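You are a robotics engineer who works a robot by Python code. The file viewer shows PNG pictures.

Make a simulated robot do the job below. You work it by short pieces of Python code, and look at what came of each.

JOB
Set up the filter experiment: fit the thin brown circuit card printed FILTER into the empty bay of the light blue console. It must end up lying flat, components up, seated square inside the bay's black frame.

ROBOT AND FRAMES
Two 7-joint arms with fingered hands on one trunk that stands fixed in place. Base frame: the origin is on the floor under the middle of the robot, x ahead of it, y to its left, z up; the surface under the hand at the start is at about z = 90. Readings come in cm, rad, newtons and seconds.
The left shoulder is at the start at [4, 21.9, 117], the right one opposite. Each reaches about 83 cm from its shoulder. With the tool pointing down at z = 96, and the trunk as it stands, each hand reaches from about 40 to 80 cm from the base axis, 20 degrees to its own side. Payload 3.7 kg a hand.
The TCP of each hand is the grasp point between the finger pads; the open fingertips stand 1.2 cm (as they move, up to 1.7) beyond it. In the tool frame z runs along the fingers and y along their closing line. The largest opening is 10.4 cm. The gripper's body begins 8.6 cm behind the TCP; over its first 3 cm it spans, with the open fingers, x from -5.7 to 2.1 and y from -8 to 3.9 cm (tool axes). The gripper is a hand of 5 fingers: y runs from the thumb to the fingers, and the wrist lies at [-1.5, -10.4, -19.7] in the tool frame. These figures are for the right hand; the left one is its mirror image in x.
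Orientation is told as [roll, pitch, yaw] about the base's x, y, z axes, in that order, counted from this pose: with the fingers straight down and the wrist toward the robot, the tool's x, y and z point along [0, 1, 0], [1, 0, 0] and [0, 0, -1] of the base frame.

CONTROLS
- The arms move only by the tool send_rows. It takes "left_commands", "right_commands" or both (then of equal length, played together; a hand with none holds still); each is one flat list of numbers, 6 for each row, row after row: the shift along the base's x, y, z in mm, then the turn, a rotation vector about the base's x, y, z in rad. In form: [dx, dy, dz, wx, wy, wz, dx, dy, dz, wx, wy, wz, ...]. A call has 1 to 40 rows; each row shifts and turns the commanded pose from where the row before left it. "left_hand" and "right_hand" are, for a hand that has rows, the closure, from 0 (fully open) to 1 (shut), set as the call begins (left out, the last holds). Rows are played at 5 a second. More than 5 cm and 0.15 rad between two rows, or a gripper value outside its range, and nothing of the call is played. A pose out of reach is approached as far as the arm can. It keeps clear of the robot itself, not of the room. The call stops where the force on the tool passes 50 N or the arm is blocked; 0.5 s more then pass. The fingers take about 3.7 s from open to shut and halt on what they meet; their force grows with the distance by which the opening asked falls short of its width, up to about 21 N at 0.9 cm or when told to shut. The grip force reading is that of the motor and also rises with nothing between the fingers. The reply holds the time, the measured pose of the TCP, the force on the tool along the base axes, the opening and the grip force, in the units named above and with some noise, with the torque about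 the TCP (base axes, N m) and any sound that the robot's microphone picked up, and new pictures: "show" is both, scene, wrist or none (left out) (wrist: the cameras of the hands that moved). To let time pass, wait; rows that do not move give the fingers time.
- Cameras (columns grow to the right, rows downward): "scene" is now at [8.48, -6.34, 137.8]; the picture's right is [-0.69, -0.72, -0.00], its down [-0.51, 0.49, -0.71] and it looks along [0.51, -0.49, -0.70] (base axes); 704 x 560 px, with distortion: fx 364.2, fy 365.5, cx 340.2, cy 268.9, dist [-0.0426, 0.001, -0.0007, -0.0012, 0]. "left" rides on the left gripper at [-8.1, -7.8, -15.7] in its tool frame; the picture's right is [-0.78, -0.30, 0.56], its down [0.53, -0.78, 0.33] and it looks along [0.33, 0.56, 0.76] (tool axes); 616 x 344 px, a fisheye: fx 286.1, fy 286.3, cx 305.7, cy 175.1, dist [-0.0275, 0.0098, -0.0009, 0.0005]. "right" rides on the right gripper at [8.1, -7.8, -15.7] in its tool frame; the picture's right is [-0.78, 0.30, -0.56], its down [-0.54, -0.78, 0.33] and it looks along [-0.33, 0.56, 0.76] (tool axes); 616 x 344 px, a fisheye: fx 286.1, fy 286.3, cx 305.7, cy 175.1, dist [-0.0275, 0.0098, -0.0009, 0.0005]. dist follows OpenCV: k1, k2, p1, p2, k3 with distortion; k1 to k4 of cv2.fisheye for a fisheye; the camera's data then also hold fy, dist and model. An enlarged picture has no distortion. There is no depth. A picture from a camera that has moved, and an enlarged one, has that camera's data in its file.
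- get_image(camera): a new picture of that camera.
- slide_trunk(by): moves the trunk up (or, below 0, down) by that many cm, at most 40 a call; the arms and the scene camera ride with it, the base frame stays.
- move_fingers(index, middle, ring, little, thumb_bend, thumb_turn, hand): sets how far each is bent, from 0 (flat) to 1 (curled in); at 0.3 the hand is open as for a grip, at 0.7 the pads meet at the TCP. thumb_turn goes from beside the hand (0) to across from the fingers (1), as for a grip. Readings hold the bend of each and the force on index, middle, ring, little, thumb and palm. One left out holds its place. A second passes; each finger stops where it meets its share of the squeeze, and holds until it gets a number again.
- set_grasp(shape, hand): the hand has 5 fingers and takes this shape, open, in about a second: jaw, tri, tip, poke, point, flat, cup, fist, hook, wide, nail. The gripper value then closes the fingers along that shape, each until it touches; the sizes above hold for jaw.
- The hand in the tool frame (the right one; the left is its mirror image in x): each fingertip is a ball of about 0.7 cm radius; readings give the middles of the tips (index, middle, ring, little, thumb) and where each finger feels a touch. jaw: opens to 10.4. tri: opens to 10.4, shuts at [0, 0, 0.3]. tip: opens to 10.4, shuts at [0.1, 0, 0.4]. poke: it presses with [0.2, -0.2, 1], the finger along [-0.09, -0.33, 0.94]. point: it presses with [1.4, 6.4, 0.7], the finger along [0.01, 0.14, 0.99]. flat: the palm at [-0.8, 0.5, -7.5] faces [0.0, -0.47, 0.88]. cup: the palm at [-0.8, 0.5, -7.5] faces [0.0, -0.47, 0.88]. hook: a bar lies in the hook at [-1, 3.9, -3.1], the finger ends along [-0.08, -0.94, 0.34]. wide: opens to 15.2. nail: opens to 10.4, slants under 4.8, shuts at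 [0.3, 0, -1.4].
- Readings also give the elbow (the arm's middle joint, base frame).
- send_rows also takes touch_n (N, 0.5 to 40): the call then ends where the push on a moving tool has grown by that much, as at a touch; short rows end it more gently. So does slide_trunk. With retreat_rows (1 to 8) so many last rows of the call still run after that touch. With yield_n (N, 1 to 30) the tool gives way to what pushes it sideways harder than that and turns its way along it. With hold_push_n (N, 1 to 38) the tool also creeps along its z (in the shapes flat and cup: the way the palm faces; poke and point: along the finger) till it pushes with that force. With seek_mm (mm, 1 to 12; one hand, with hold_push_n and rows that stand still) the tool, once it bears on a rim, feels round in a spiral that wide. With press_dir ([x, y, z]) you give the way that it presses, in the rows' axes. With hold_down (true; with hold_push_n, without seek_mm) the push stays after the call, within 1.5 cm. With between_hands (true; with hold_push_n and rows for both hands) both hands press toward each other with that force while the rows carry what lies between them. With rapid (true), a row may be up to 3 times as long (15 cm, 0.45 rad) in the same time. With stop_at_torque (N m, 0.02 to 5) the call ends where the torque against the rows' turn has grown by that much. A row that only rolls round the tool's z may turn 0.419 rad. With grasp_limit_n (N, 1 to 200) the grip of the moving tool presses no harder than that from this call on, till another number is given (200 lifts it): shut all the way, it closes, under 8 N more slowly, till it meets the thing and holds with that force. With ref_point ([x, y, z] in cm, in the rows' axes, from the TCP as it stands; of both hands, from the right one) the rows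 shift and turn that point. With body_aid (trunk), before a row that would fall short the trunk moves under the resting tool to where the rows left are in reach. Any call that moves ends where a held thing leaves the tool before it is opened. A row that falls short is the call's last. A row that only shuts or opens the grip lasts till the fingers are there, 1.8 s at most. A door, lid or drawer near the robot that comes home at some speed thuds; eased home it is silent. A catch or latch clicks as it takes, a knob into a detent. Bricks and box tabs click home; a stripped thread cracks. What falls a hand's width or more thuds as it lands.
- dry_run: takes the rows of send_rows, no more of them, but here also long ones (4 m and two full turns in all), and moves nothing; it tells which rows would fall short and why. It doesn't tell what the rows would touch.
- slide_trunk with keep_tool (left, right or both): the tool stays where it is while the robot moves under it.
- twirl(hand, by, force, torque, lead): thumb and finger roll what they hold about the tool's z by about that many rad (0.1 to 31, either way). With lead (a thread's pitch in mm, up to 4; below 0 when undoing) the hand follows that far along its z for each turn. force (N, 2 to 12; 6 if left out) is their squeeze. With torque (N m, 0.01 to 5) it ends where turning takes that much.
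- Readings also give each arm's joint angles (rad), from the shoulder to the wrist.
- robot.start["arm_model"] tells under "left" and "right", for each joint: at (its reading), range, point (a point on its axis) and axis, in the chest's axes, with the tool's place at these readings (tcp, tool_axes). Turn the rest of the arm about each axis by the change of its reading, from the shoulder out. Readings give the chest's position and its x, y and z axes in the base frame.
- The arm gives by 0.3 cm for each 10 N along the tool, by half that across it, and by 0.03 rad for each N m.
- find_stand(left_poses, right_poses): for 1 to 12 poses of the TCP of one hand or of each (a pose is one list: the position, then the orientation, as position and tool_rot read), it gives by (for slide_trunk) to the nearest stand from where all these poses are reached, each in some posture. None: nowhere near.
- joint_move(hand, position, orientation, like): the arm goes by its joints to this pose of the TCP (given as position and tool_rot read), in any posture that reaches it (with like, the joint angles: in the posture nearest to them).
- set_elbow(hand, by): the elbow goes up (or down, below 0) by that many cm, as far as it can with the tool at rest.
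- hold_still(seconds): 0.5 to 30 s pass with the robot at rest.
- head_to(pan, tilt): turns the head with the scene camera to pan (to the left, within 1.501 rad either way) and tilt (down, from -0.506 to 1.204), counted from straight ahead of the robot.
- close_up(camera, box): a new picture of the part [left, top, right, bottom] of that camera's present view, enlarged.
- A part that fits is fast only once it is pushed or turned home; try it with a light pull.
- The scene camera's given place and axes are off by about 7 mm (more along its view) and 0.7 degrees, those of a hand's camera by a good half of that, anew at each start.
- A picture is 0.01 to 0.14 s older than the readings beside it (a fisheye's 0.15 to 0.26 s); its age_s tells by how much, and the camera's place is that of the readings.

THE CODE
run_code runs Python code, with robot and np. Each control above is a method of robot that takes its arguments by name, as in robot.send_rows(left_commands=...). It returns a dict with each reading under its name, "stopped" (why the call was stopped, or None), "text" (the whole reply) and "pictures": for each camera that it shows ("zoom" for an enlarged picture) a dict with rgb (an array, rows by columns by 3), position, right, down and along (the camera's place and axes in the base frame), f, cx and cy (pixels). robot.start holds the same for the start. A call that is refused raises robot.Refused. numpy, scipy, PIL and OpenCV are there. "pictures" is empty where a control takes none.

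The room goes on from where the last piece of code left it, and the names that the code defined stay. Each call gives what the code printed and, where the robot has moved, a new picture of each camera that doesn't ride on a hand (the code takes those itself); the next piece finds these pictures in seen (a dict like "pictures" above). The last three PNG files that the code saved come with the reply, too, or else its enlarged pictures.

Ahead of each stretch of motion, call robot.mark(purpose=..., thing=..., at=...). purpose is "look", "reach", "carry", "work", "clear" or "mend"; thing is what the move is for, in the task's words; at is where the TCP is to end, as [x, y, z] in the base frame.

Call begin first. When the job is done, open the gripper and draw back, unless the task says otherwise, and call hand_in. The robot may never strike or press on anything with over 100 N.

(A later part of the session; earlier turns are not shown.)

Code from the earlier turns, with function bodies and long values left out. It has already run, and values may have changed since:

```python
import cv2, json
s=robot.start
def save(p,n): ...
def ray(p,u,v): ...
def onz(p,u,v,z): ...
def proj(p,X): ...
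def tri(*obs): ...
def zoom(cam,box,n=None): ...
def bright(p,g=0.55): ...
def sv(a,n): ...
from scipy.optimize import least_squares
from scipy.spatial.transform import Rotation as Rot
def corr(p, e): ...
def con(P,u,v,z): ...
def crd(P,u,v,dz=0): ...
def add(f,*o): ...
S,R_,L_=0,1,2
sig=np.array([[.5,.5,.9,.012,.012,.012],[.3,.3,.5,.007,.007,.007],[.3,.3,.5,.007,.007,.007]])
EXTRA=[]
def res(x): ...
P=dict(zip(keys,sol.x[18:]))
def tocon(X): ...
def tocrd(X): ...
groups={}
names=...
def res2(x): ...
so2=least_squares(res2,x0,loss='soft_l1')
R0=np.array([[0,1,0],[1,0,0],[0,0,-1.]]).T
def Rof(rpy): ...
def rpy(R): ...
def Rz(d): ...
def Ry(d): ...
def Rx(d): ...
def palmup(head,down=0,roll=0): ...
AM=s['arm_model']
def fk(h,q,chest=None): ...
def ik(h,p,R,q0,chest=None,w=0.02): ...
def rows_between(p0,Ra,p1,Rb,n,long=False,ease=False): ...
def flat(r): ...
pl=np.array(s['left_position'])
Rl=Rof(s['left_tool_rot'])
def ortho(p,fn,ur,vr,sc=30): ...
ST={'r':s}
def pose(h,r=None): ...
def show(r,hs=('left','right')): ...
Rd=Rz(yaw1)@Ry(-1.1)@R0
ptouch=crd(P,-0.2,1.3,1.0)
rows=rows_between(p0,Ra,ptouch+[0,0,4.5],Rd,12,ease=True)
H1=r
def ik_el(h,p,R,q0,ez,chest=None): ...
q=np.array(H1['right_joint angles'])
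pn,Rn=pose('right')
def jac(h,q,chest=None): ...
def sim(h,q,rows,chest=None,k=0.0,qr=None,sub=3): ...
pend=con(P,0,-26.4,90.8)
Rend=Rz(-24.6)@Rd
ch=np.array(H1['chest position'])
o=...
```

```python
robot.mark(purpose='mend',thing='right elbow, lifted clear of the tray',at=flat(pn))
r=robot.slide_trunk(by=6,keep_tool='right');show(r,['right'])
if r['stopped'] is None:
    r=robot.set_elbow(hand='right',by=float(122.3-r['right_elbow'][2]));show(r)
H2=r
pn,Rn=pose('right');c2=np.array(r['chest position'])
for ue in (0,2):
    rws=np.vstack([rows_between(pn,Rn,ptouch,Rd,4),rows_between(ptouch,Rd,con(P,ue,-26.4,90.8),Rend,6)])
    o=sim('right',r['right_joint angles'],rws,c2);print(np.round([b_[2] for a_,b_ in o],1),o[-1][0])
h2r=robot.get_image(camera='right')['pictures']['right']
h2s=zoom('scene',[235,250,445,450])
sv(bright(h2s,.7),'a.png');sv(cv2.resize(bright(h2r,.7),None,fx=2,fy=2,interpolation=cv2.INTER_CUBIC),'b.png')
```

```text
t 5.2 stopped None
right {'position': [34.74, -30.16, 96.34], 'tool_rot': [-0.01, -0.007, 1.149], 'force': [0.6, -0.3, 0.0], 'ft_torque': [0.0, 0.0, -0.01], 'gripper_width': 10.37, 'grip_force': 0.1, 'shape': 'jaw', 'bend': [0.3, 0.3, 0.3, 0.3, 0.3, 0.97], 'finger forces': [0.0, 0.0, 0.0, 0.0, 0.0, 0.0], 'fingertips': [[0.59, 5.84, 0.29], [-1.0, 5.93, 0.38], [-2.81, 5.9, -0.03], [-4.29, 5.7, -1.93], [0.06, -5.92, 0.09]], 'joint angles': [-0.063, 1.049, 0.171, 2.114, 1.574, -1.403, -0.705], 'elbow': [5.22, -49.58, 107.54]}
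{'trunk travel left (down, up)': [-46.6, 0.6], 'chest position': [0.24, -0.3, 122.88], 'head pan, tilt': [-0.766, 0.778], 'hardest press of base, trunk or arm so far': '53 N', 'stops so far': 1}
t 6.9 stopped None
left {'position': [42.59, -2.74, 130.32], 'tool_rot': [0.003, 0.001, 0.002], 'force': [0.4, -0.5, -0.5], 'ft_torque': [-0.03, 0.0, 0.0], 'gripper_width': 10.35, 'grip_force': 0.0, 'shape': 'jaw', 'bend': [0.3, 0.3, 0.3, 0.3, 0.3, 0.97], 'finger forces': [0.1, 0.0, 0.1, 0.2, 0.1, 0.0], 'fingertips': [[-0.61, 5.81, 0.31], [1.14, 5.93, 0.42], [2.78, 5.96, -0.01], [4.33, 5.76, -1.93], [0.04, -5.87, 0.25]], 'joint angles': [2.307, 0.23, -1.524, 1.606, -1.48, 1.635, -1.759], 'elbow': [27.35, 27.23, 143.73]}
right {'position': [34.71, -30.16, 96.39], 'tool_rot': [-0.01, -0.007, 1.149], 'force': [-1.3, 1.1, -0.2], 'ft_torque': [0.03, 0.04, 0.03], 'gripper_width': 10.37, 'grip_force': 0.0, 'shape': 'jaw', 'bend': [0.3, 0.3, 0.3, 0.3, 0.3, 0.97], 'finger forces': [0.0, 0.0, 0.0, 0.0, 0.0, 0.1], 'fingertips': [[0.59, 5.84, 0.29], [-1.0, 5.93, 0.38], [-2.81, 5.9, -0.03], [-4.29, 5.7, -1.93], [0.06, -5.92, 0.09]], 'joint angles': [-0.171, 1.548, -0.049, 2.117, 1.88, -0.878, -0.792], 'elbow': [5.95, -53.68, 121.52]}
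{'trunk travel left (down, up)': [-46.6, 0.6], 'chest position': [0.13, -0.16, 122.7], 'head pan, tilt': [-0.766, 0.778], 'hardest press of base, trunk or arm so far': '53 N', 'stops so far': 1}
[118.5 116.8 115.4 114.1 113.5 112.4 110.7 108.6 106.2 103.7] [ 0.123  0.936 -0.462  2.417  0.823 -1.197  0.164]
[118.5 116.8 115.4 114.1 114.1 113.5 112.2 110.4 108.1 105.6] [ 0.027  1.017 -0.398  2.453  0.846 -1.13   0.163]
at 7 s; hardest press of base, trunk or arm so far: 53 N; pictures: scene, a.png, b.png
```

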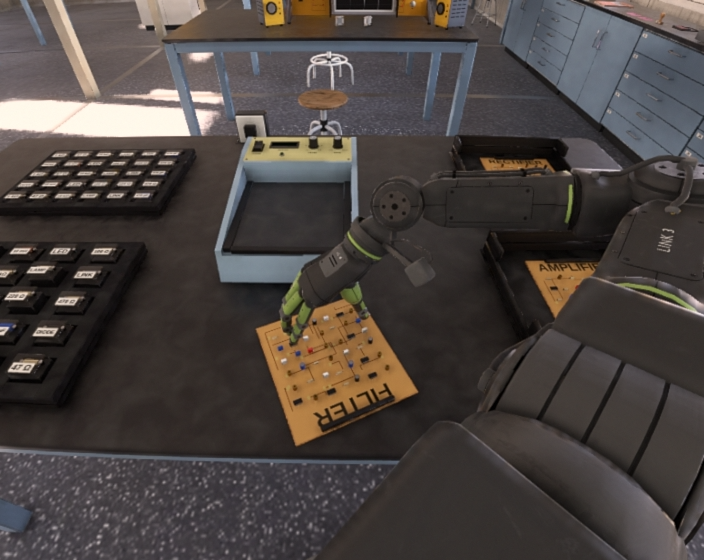

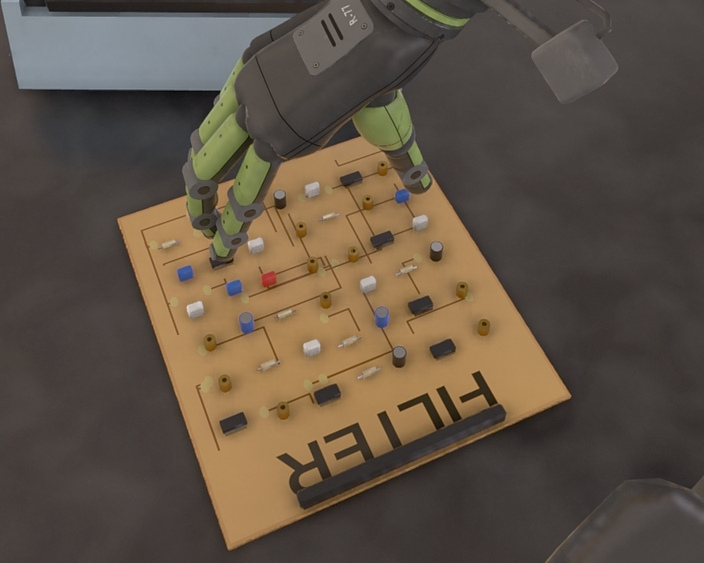

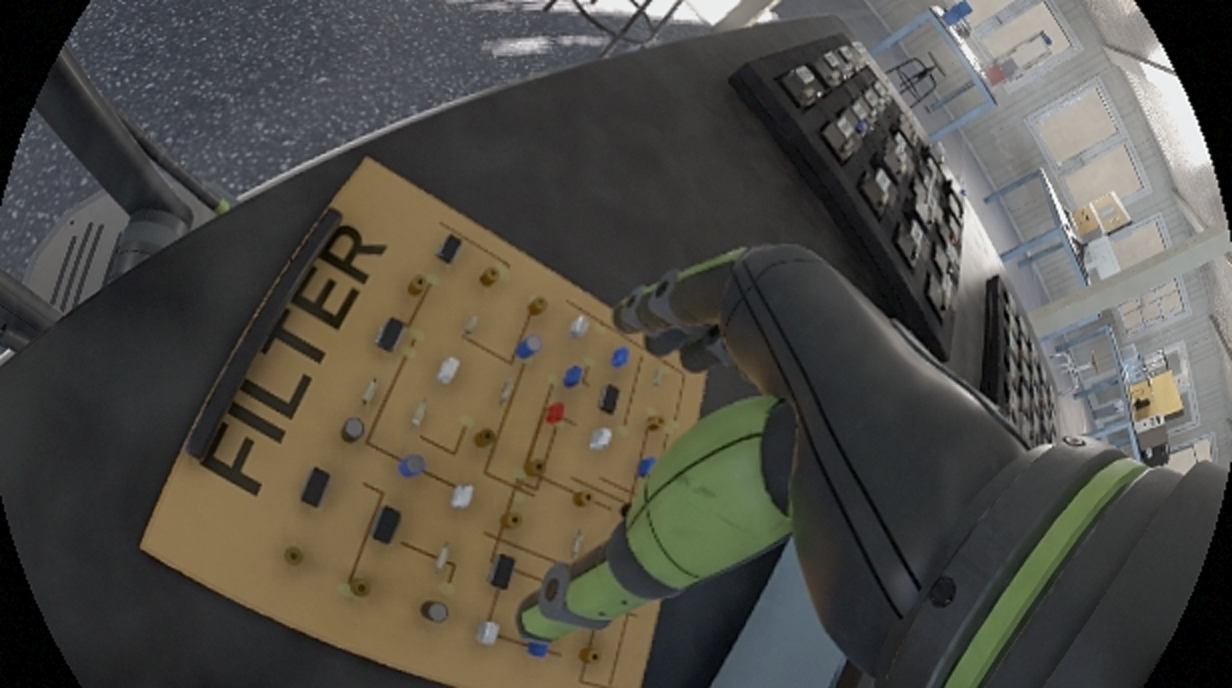

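```python
qn=np.array(H2['right_joint angles'])
for ez in (124,126,128,131):
    q0=qn.copy();q0[1]+=(ez-121.5)/31;q0[5]+=(ez-121.5)*0.037;q0[4]+=(ez-121.5)*0.028
    qq,e=ik_el('right',pn,Rn,q0,ez,c2)
    for ue in (0,2):
        pe=con(P,ue,-26.4,90.8)
        rws=np.vstack([rows_between(pn,Rn,ptouch,Rd,4),rows_between(ptouch,Rd,pe,Rend,8),rows_between(pe,Rend,con(P,20,-10,112),Rend,6)])
        o=sim('right',qq,rws,c2,sub=6);print(ez,ue,qq,round(e,2),np.round([b_[2] for a_,b_ in o],1),o[11][0])
# refine calibration
cf=list(groups.keys())[-4:]
groups[cf[0]]+=[(S,h2s,117,219)]
groups[cf[2]]+=[(S,h2s,571,395),(R_,h2r,141/2-.25,546/2-.25)]
groups[cf[3]]+=[(S,h2s,227,548),(R_,h2r,365/2-.25,157/2-.25)]
def res2(x):
    E=x[:18].reshape(3,6);out=[]
    Pc=dict(zip(['cx','cy','ct','cw','cl','cz'],x[18:24]))
    pts=x[24:].reshape(-1,3);k=0
    for (f,g),n in zip(groups.items(),names):
        if n[0]=='c': X=f(Pc)
        elif len(g)>1: X=pts[k];k+=1
        else: continue
        for c,p,u,v in g: out+=list((proj(corr(p,E[c]),X)[0]-[u,v])/(0.6 if p.get('model')=='fisheye' else 1.5))
    out+=list((E/sig).ravel()); out+=[(Pc['cw']-20)/.3,(Pc['cl']-22)/.3]
    for g in EXTRA: out+=list(np.atleast_1d(g(E,Pc)))
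    return np.array(out)
so3=least_squares(res2,so2.x,loss='soft_l1');print(so3.x[:18].reshape(3,6),so3.x[18:24]);print(np.round(res2(so3.x),1)[-56:])
E3=so3.x[:18].reshape(3,6)
tips=pn+np.array(H2['right_fingertips'])@Rn.T
zz=zoom('scene',[275,280,375,360]);im=bright(zz,.6).copy()
for uv in proj(corr(zz,E3[0]),tips): cv2.circle(im,(int(round(uv[0])),int(round(uv[1]))),int(0.7*zz['f']/57),(255,0,0),1)
sv(im,'a.png')
```

```text
124 0 [ 2.317  1.56  -2.566  2.1    1.92  -0.843 -0.826] 0.0 [123.1 123.5 123.9 124.1 124.3 124.6 124.9 125.1 124.7 124.  123.3 122.5 123.7 121.7 119.3 117.8 117.2 117.5] [ 1.629  1.169 -2.208  2.403  0.591 -0.649  0.881]
124 2 [ 2.317  1.56  -2.566  2.1    1.92  -0.843 -0.826] 0.0 [123.1 123.5 123.9 124.1 124.2 124.2 124.4 124.5 124.4 123.9 123.4 122.7 123.1 120.6 118.6 117.4 117.1 117.5] [ 1.67   1.245 -2.274  2.439  0.58  -0.627  0.839]
126 0 [-0.332  1.697  0.006  2.1    2.031 -0.727 -0.896] 0.0 [126.3 126.7 126.9 126.8 128.  129.8 132.3 134.9 136.5 137.3 137.2 136.4 140.  141.5 140.9 140.  139.6 139.3] [-0.966  2.566  0.115  2.403  2.696  0.575 -0.787]
126 2 [-0.332  1.697  0.006  2.1    2.031 -0.727 -0.896] 0.0 [126.3 126.7 126.9 126.8 127.8 129.5 132.  134.8 136.5 137.3 137.6 136.8 140.4 141.4 139.9 138.8 138.4 138.2] [-0.946  2.566  0.039  2.439  2.607  0.603 -0.755]
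128 0 [-0.338  1.768 -0.034  2.1    2.112 -0.661 -0.953] 0.0 [127.5 127.4 127.3 127.1 128.3 130.1 132.5 134.8 136.3 137.1 137.1 136.4 140.  141.5 140.9 140.  139.6 139.4] [-0.967  2.566  0.118  2.403  2.701  0.573 -0.795]
128 2 [-0.338  1.768 -0.034  2.1    2.112 -0.661 -0.953] 0.0 [127.5 127.4 127.3 127.1 128.2 129.9 132.2 134.7 136.3 137.1 137.4 136.8 140.4 141.4 139.9 138.9 138.5 138.3] [-0.946  2.566  0.043  2.439  2.616  0.598 -0.768]
131 0 [-0.364  1.879 -0.083  2.1    2.271 -0.563 -1.074] 0.0 [130.1 129.4 128.7 128.1 129.4 131.  132.8 134.5 135.7 136.4 136.8 136.4 139.8 141.4 141.1 140.3 140.  139.8] [-0.97   2.566  0.131  2.403  2.729  0.563 -0.836]
131 2 [-0.364  1.879 -0.083  2.1    2.271 -0.563 -1.074] 0.0 [130.1 129.4 128.7 128.1 129.3 130.8 132.7 134.4 135.6 136.4 136.7 136.7 139.9 141.3 140.4 139.6 139.3 139.1] [-0.949  2.56   0.067  2.439  2.668  0.574 -0.847]
[[ 0.81   0.294  0.405 -0.     0.002  0.008]
 [ 0.011  0.052 -0.157 -0.003  0.     0.012]
 [-0.269  0.648 -0.165 -0.005  0.002  0.001]] [ 32.709 -28.694  -0.358  20.178  22.159  89.565]
[-0.1 -0.4 -0.4  0.2  0.1  0.2  0.2 -0.2 -0.5 -0.2 -0.2 -0.4  0.2  0.4 -0.1  0.1 -0.3 -0.1 -0.5  0.3  0.4 -0.3  0.3  0.4 -0.9  0.3  0.   0.1  0.2 -0.  -0.2
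 -0.4  1.   0.8  1.5 -0.   1.6  0.6  0.5 -0.   0.2  0.7  0.   0.2 -0.3 -0.5  0.   1.8 -0.9  2.2 -0.3 -0.6  0.4  0.1  0.6  0.5]
at 7 s; hardest press of base, trunk or arm so far: 53 N; pictures: a.png
```

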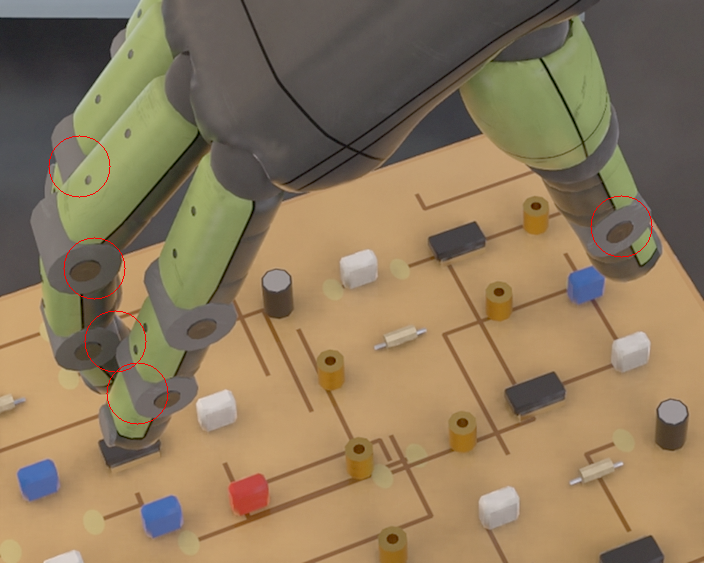

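```python
zr=zoom('right',[240,130,400,335]);zl=zoom('left',[215,110,375,330])
ims=[]
for z_,h,c in ((zr,'right',1),(zl,'left',2)):
    p_,R__=pose(h);t_=p_+np.array(ST['r'][h+'_fingertips'])@R__.T
    im=bright(z_,.55).copy();zc=corr(z_,E3[c])
    for X,uv in zip(t_,proj(zc,t_)): 
        cv2.circle(im,(int(round(uv[0])),int(round(uv[1]))),int(0.7*z_['f']/((X-zc['position'])@zc['along'])),(255,0,0),1)
    print(proj(zc,t_),proj(z_,t_))
    ims.append(im)
sv(np.hstack(ims),'a.png')
```

```text
[[297.336  76.59 ]
 [335.839 103.588]
 [387.25  130.495]
 [465.384 140.623]
 [178.646 499.265]] [[298.756  80.981]
 [337.17  108.591]
 [388.595 136.296]
 [467.236 147.553]
 [173.673 507.593]]
[[311.254 104.782]
 [271.524 133.458]
 [226.355 155.185]
 [151.253 165.587]
 [428.454 490.775]] [[304.348 128.038]
 [264.614 156.241]
 [219.225 177.887]
 [143.206 189.255]
 [419.319 526.7  ]]
at 7 s; hardest press of base, trunk or arm so far: 53 N; pictures: a.png
```

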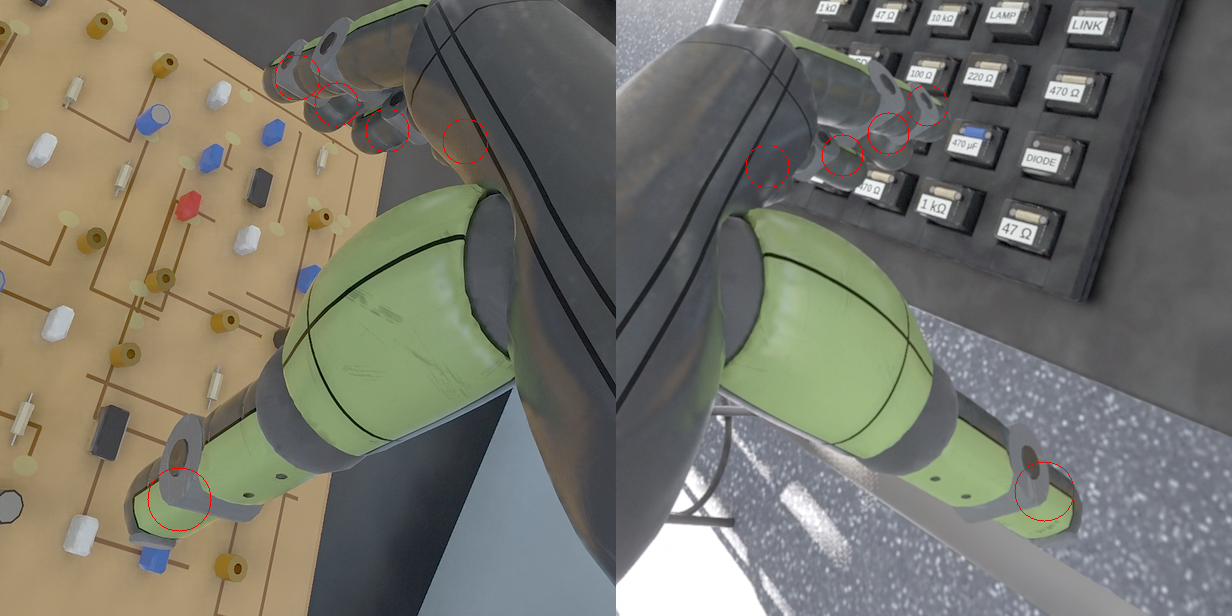

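```python
TIP=[]
def addtip(r,h,i,c,p,u,v,sg=4):
    p_,R__=pose(h,r);TIP.append((p_+R__@np.array(r[h+'_fingertips'][i]),R__[:,2],c,p,u,v,sg))
addtip(H2,'right',0,0,zz,132,420);addtip(H2,'right',4,0,zz,630,252)
addtip(H2,'right',0,1,zr,287,82);addtip(H2,'right',1,1,zr,328,108);addtip(H2,'right',4,1,zr,163,510)
addtip(H2,'left',0,2,zl,311,119);addtip(H2,'left',1,2,zl,272,148);addtip(H2,'left',4,2,zl,433,508)
def res3(x):
    E=x[:18].reshape(3,6);out=list(res2(x[:-1]))
    for X,zv,c,p,u,v,sg in TIP: out+=list((proj(corr(p,E[c]),X+zv*x[-1])[0]-[u,v])/sg)
    return np.array(out+[(x[-1]-.2)/.3])
so4=least_squares(res3,np.r_[so3.x,.3],loss='soft_l1');E=so4.x[:18].reshape(3,6);print(E,so4.x[18:24],so4.x[-1],np.round(res3(so4.x),1)[-37:])
def update(so):
    global E
    E=so.x[:18].reshape(3,6)
    P.update(dict(zip(['cx','cy','ct','cw','cl','cz'],so.x[18:24])))
    D=dict(zip([n for g,n in zip(groups.values(),names) if n[0]!='c' and len(g)>1],so.x[24:-1].reshape(-1,3)))
    m=(D['topL']+D['topR'])/2;e=(D['topL']-D['topR'])+(D['botL']-D['botR'])+(D['panL']-D['panR'])
    P.update(ox=m[0],oy=m[1],th=np.arctan2(e[1],e[0])-np.pi/2)
    print(P['ox'],P['oy'],np.degrees(P['th']));print({n:tocon(X).round(2).tolist() for n,X in D.items()})
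update(so4)
Rd=Rz(np.degrees(P['ct'])+90)@Ry(-1.1)@R0
ptouch=crd(P,-0.25,1.3,1.1);print(ptouch)
robot.mark(purpose='reach',thing='FILTER circuit card',at=flat(ptouch))
r=robot.send_rows(right_commands=flat(rows_between(pn,Rn,ptouch+[0,0,2],Rd,3,ease=True)));show(r,['right'])
if r['stopped'] is None:
    r=robot.set_elbow(hand='right',by=float(122.5-r['right_elbow'][2]));show(r,['right'])
H3=r;pn,Rn=pose('right');c2=np.array(r['chest position'])
pe=con(P,0,-26.4,90.8)
rws=np.vstack([rows_between(pn,Rn,ptouch,Rd,2),rows_between(ptouch,Rd,pe,Rend,8),rows_between(pe,Rend,con(P,20,-10,112),Rend,6)])
o=sim('right',r['right_joint angles'],rws,c2,sub=6);print(np.round([b_[2] for a_,b_ in o],1),o[9][0])
h3r=robot.get_image(camera='right')['pictures']['right']
h3s=zoom('scene',[235,260,445,460])
sv(bright(h3s,.7),'a.png');sv(cv2.resize(bright(h3r,.7),None,fx=2,fy=2,interpolation=cv2.INTER_CUBIC),'b.png')
```

```text
[[ 0.736 -0.041  0.735 -0.     0.003  0.01 ]
 [ 0.194  0.007 -0.079 -0.003 -0.002  0.013]
 [-0.204  0.29  -0.034 -0.005  0.006  0.003]] [ 32.833 -28.785  -0.36   19.986  21.963  90.017] 0.31813112303049773 [ 1.5 -0.1  0.8 -0.   0.3  0.8  0.6  0.  -0.2 -0.5 -0.2  1.9 -0.7  1.  -0.1 -0.7  0.8  0.5 -0.  -0.1  1.5 -0.2 -1.9 -0.6 -0.1  0.  -0.7  0.2  0.4 -1.8  0.3
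  0.1  0.2 -0.1 -0.5 -0.1  0.4]
51.34378651583609 -35.03322940064108 -45.08180946184303
{'botL': [-13.41, -1.53, 91.36], 'botR': [13.43, -1.56, 91.35], 'topL': [-13.43, 0.02, 98.13], 'topR': [13.43, -0.02, 98.1], 'topiL': [-12.24, 0.01, 98.11], 'topiR': [12.23, 0.06, 98.04], 'deckL': [-12.21, -0.24, 97.12], 'deckR': [12.22, -0.29, 97.11], 'panL': [-12.14, 24.53, 103.15], 'panR': [12.2, 24.6, 103.08], 'railBoL': [-12.1, 24.23, 98.18], 'railBoR': [12.09, 24.72, 97.87], 'floorBL': [-10.5, 24.25, 97.79], 'frBotL': [-10.39, 0.02, 97.26], 'frBotR': [10.45, 0.01, 97.25], 'frTopL': [-10.49, 1.25, 98.18], 'frTopR': [10.47, 1.09, 98.24]}
[ 34.138 -29.009  91.117]
t 8.8 stopped None
right {'position': [33.93, -28.93, 93.33], 'tool_rot': [-0.003, -0.02, 1.208], 'force': [0.3, -0.1, -0.2], 'ft_torque': [0.01, 0.02, 0.01], 'gripper_width': 10.37, 'grip_force': 0.0, 'shape': 'jaw', 'bend': [0.3, 0.3, 0.3, 0.3, 0.3, 0.97], 'finger forces': [0.0, 0.0, 0.1, 0.1, 0.1, 0.0], 'fingertips': [[0.59, 5.84, 0.29], [-1.0, 5.93, 0.38], [-2.81, 5.9, -0.03], [-4.29, 5.7, -1.93], [0.06, -5.92, 0.09]], 'joint angles': [-0.059, 1.384, -0.175, 2.1, 1.759, -0.963, -0.826], 'elbow': [5.4, -53.17, 116.54]}
{"right joints allow a turn about the tool's z of": [0.349, -2.967], 'trunk travel left (down, up)': [-46.6, 0.6], 'chest position': [0.1, -0.31, 122.76], 'head pan, tilt': [-0.766, 0.778], 'hardest press of base, trunk or arm so far': '53 N', 'stops so far': 1}
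t 11.5 stopped None
right {'position': [34.04, -28.91, 93.39], 'tool_rot': [-0.001, -0.02, 1.21], 'force': [-0.2, 0.0, 0.1], 'ft_torque': [0.02, 0.03, -0.02], 'gripper_width': 10.37, 'grip_force': 0.0, 'shape': 'jaw', 'bend': [0.3, 0.3, 0.3, 0.3, 0.3, 0.97], 'finger forces': [0.0, 0.0, 0.0, 0.0, 0.1, 0.0], 'fingertips': [[0.59, 5.84, 0.29], [-1.0, 5.93, 0.38], [-2.81, 5.9, -0.03], [-4.29, 5.7, -1.93], [0.06, -5.92, 0.09]], 'joint angles': [0.983, 1.524, -1.326, 2.096, 1.888, -0.787, -0.89], 'elbow': [7.02, -53.65, 121.63]}
{'trunk travel left (down, up)': [-46.6, 0.6], 'chest position': [0.21, -0.23, 123.04], 'head pan, tilt': [-0.766, 0.778], 'hardest press of base, trunk or arm so far': '53 N', 'stops so far': 1}
[121.4 121.  120.8 120.5 120.1 119.5 118.7 117.8 116.6 115.3 119.8 123.5 126.1 127.3 127.6 127.5] [ 0.852  1.226 -1.349  2.417  0.732 -0.856  0.556]
at 11 s; hardest press of base, trunk or arm so far: 53 N; pictures: scene, a.png, b.png
```

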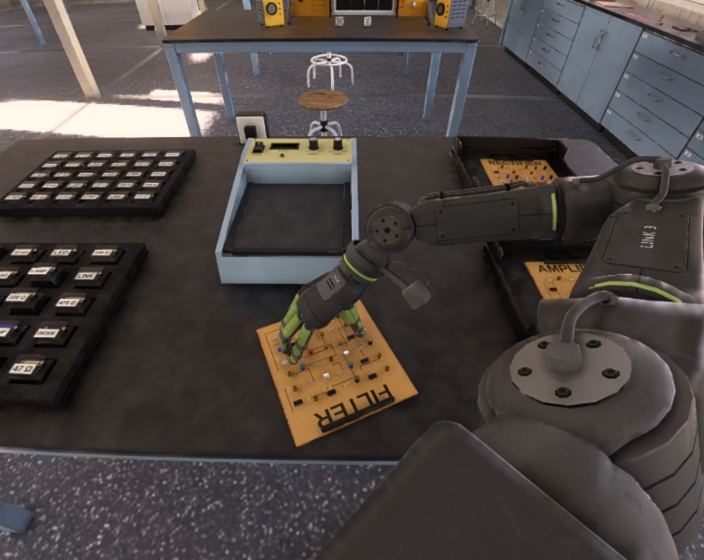

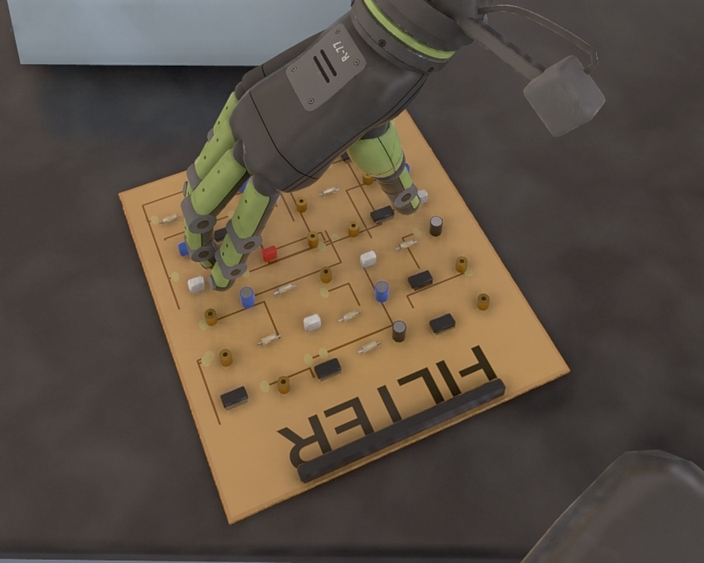

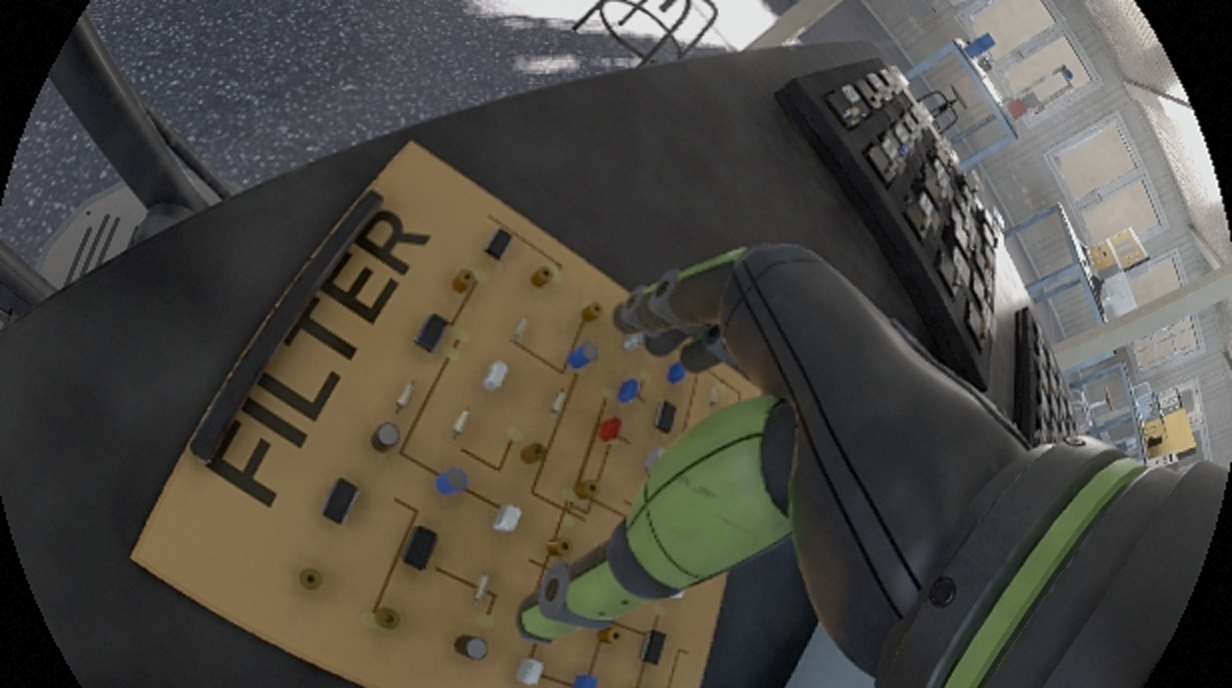

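```python
robot.mark(purpose='reach',thing='FILTER circuit card',at=flat(ptouch))
rows=[[0.5,-0.3,-5,0,0,0],[0.5,-0.3,-5,0,0,0],[0,0,-4,0,0,0]]+[[0,0,-2,0,0,0]]*9
r=robot.send_rows(right_commands=flat(rows),touch_n=2.5);show(r,['right']);H4=r
h4r=robot.get_image(camera='right')['pictures']['right']
h4s=zoom('scene',[250,285,425,460])
sv(bright(h4s,.7),'a.png');sv(cv2.resize(bright(h4r,.7),None,fx=2,fy=2,interpolation=cv2.INTER_CUBIC),'b.png')
sc=corr(zoom('scene',[200,400,420,520]),E[0])
sv(ortho(sc,lambda u,v:con(P,u,v,P['cz']-.25),(-12,20),(-42,-24),25),'c.png')
```

```text
t 13.5 stopped stopped in row 8 (right hand): the force on the tool changed by as much as was asked; the commanded pose now lies on the row's line, as far along as the tool got
right {'position': [34.13, -29.0, 91.33], 'tool_rot': [-0.001, -0.021, 1.21], 'force': [-1.0, -0.2, 1.3], 'ft_torque': [0.0, -0.04, 0.0], 'gripper_width': 10.38, 'grip_force': 0.2, 'shape': 'jaw', 'bend': [0.3, 0.3, 0.3, 0.3, 0.3, 0.97], 'finger forces': [0.0, 1.3, 0.1, 0.0, 0.3, 0.0], 'fingertips': [[0.59, 5.84, 0.29], [-1.0, 5.93, 0.38], [-2.81, 5.9, -0.03], [-4.29, 5.7, -1.93], [0.06, -5.92, 0.09]], 'touch': [None, [-0.92, 6.4, 0.7], None, None, None], 'joint angles': [0.942, 1.497, -1.347, 2.065, 1.876, -0.744, -0.922], 'elbow': [7.72, -53.66, 120.74]}
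{"right joints allow a turn about the tool's z of": [0.349, -2.967], 'trunk travel left (down, up)': [-46.8, 0.3], 'chest position': [0.19, -0.23, 123.04], 'head pan, tilt': [-0.766, 0.778], 'hardest press of base, trunk or arm so far': '53 N', 'stops so far': 1, 'stopped in row 8 (right hand)': "the force on the tool changed by as much as was asked; the commanded pose now lies on the row's line, as far along as the tool got"}
at 14 s; hardest press of base, trunk or arm so far: 53 N; pictures: scene, a.png, b.png, c.png
```

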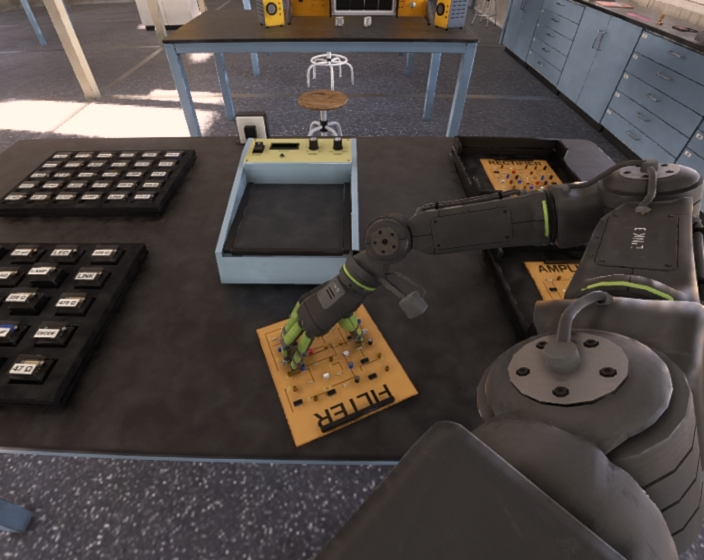

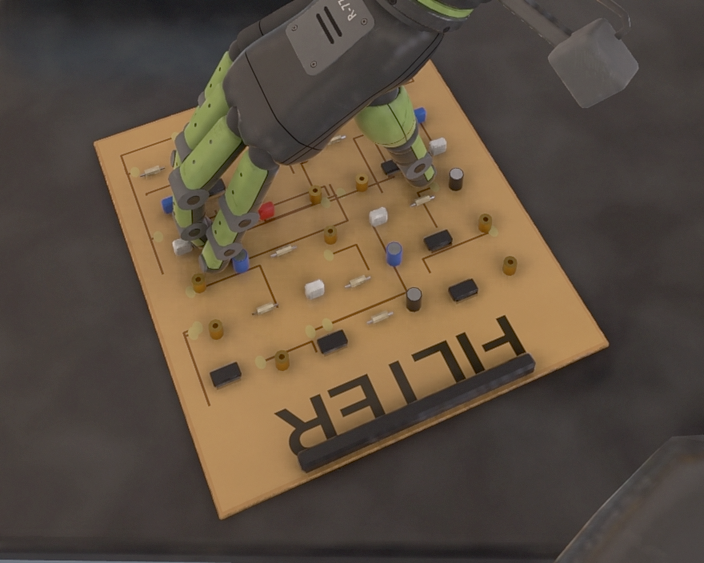

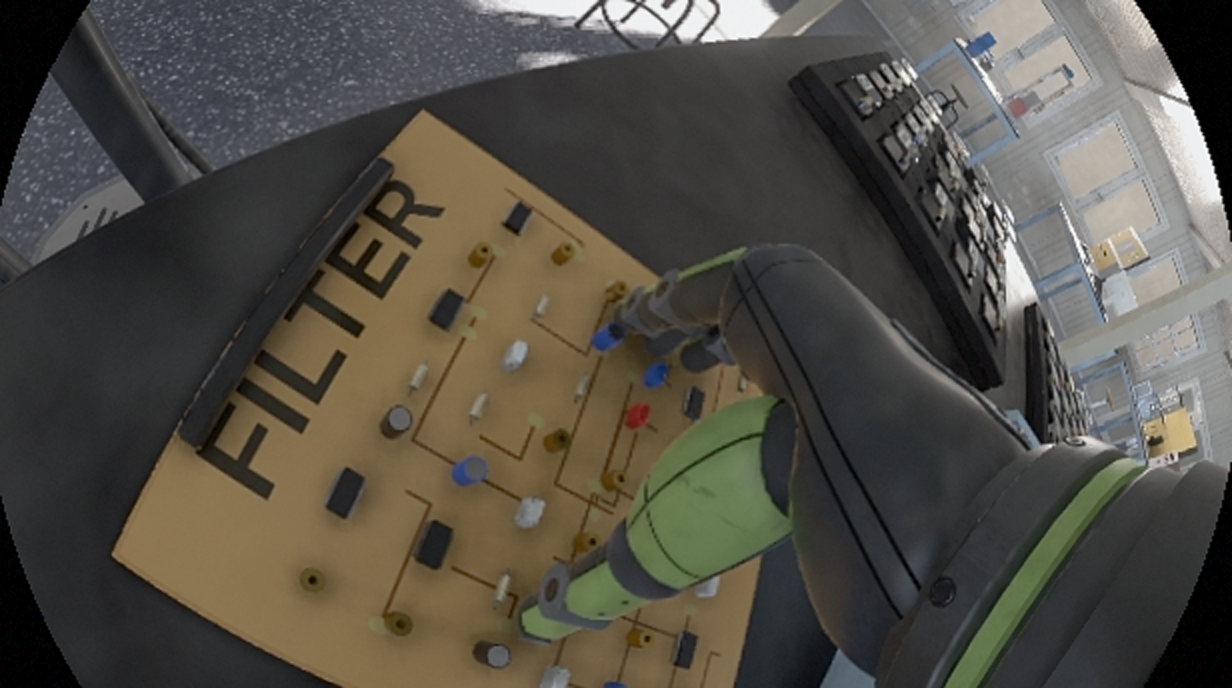

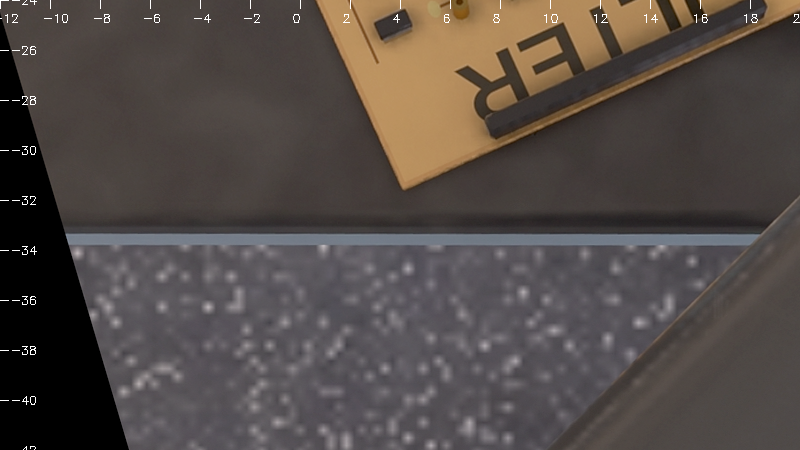

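```python
pn,Rn=pose('right')
pe=con(P,0,-26.7,90.9)
robot.mark(purpose='work',thing='FILTER circuit card, slid to overhang the table edge',at=flat(pe))
d=-Rn[:,1]*1.0
r=robot.send_rows(right_commands=flat([[d[0],d[1],-1,0,0,0]]*2+[[0]*6]*2),hold_push_n=4);show(r,['right']);H5=r
```

```text
t 14.4 stopped None
right {'position': [34.15, -29.02, 91.23], 'tool_rot': [-0.004, -0.023, 1.21], 'force': [-0.3, 0.9, 4.6], 'mean force': [-0.14, 0.38, 4.57], 'ft_torque': [0.1, -0.04, 0.01], 'gripper_width': 10.4, 'grip_force': 0.1, 'shape': 'jaw', 'bend': [0.3, 0.3, 0.3, 0.3, 0.3, 0.97], 'finger forces': [0.5, 2.9, 0.1, 0.0, 1.4, 0.0], 'fingertips': [[0.64, 5.87, 0.3], [-1.15, 6.05, 0.46], [-2.81, 5.9, -0.03], [-4.29, 5.7, -1.93], [0.06, -5.92, 0.09]], 'touch': [[0.78, 5.09, -0.04], [-0.87, 6.33, 1.07], None, None, [-0.05, -5.91, 0.81]], 'joint angles': [0.939, 1.503, -1.349, 2.061, 1.885, -0.738, -0.935], 'elbow': [7.8, -53.43, 121.16]}
{"right joints allow a turn about the tool's z of": [0.349, -2.967], 'trunk travel left (down, up)': [-46.8, 0.3], 'chest position': [0.17, -0.18, 123.04], 'head pan, tilt': [-0.766, 0.778], 'hardest press of base, trunk or arm so far': '53 N', 'stops so far': 1}
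at 14 s; hardest press of base, trunk or arm so far: 53 N; pictures: scene
```

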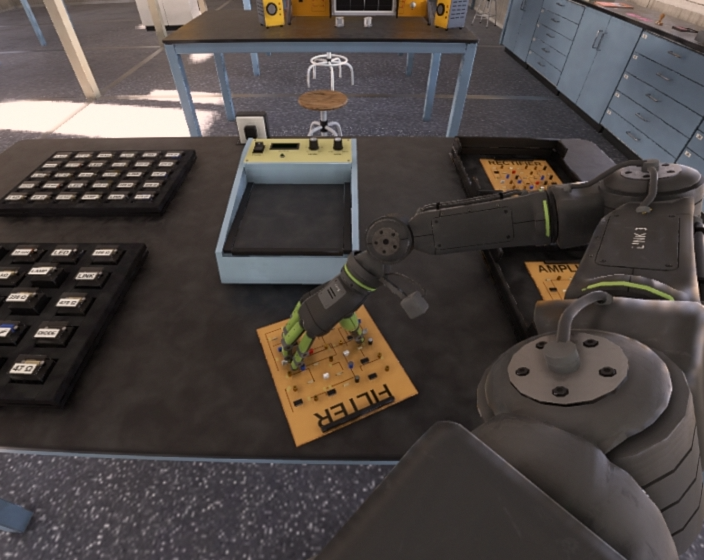

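```python
pn,Rn=pose('right');pe[2]=pn[2]
dyaw=np.degrees(P['th']-P['ct'])
rows=rows_between(pn,Rn,pe,Rz(dyaw)@Rn,16,ease=True)
print(robot.dry_run(right_commands=flat(rows))['text'])
r=robot.send_rows(right_commands=flat(rows[:9]),hold_push_n=4);show(r,['right'])
if r['stopped'] is None and r['right_elbow'][2]>116.5 and np.linalg.norm(r['right_force'])<10:
    r=robot.send_rows(right_commands=flat(rows[9:]),hold_push_n=4);show(r,['right'])
H6=r
h6r=robot.get_image(camera='right')['pictures']['right']
h6s=zoom('scene',[180,335,410,535])
sv(bright(h6s,.7),'a.png');sv(cv2.resize(bright(h6r,.7),None,fx=2,fy=2,interpolation=cv2.INTER_CUBIC),'b.png')
```

```text
every row is in reach
right fingertips at the last pose, as now bent (base frame): [[36.1, -11.7, 90.8], [37.4, -12.8, 90.7], [38.5, -14.1, 91.1], [39.4, -15.3, 93.0], [28.2, -20.4, 90.7]]
t 16.8 stopped None
right {'position': [33.2, -21.68, 91.26], 'tool_rot': [0.001, -0.019, 0.965], 'force': [0.4, -2.1, 2.5], 'ft_torque': [0.15, -0.14, 0.0], 'gripper_width': 9.58, 'grip_force': 0.1, 'shape': 'jaw', 'bend': [0.3, 0.3, 0.3, 0.3, 0.37, 0.98], 'finger forces': [0.1, 3.1, 0.1, 0.1, 0.8, 0.0], 'fingertips': [[0.64, 5.87, 0.3], [-1.15, 6.05, 0.46], [-2.81, 5.9, -0.03], [-4.29, 5.7, -1.93], [0.14, -5.68, 0.18]], 'touch': [None, [-1.06, 6.33, 0.85], None, None, [0.5, -5.66, 0.72]], 'joint angles': [0.906, 1.403, -1.36, 2.306, 1.21, -0.654, -0.04], 'elbow': [9.74, -52.87, 119.18]}
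{"right joints allow a turn about the tool's z of": [0.698, -3.665], 'trunk travel left (down, up)': [-46.8, 0.3], 'chest position': [0.2, -0.2, 123.04], 'head pan, tilt': [-0.766, 0.778], 'hardest press of base, trunk or arm so far': '53 N', 'stops so far': 1}
t 19.2 stopped None
right {'position': [32.29, -16.21, 91.32], 'tool_rot': [0.001, -0.021, 0.785], 'force': [-0.1, -1.0, 3.4], 'ft_torque': [0.05, -0.09, 0.01], 'gripper_width': 9.44, 'grip_force': 0.1, 'shape': 'jaw', 'bend': [0.3, 0.3, 0.3, 0.3, 0.38, 0.97], 'finger forces': [0.1, 2.5, 0.0, 0.0, 0.9, 0.1], 'fingertips': [[0.64, 5.87, 0.3], [-1.09, 5.93, 0.41], [-2.81, 5.9, -0.03], [-4.29, 5.7, -1.93], [0.1, -5.65, 0.2]], 'touch': [None, [-0.92, 6.23, 1.22], None, None, [0.54, -5.57, 0.64]], 'joint angles': [0.826, 1.232, -1.314, 2.436, 0.735, -0.867, 0.555], 'elbow': [13.34, -51.08, 115.03]}
{"right joints allow a turn about the tool's z of": [0.349, -4.014], 'trunk travel left (down, up)': [-46.8, 0.3], 'chest position': [0.19, -0.18, 123.04], 'head pan, tilt': [-0.766, 0.778], 'hardest press of base, trunk or arm so far': '53 N', 'stops so far': 1}
at 21 s; hardest press of base, trunk or arm so far: 53 N; pictures: scene, a.png, b.png
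```

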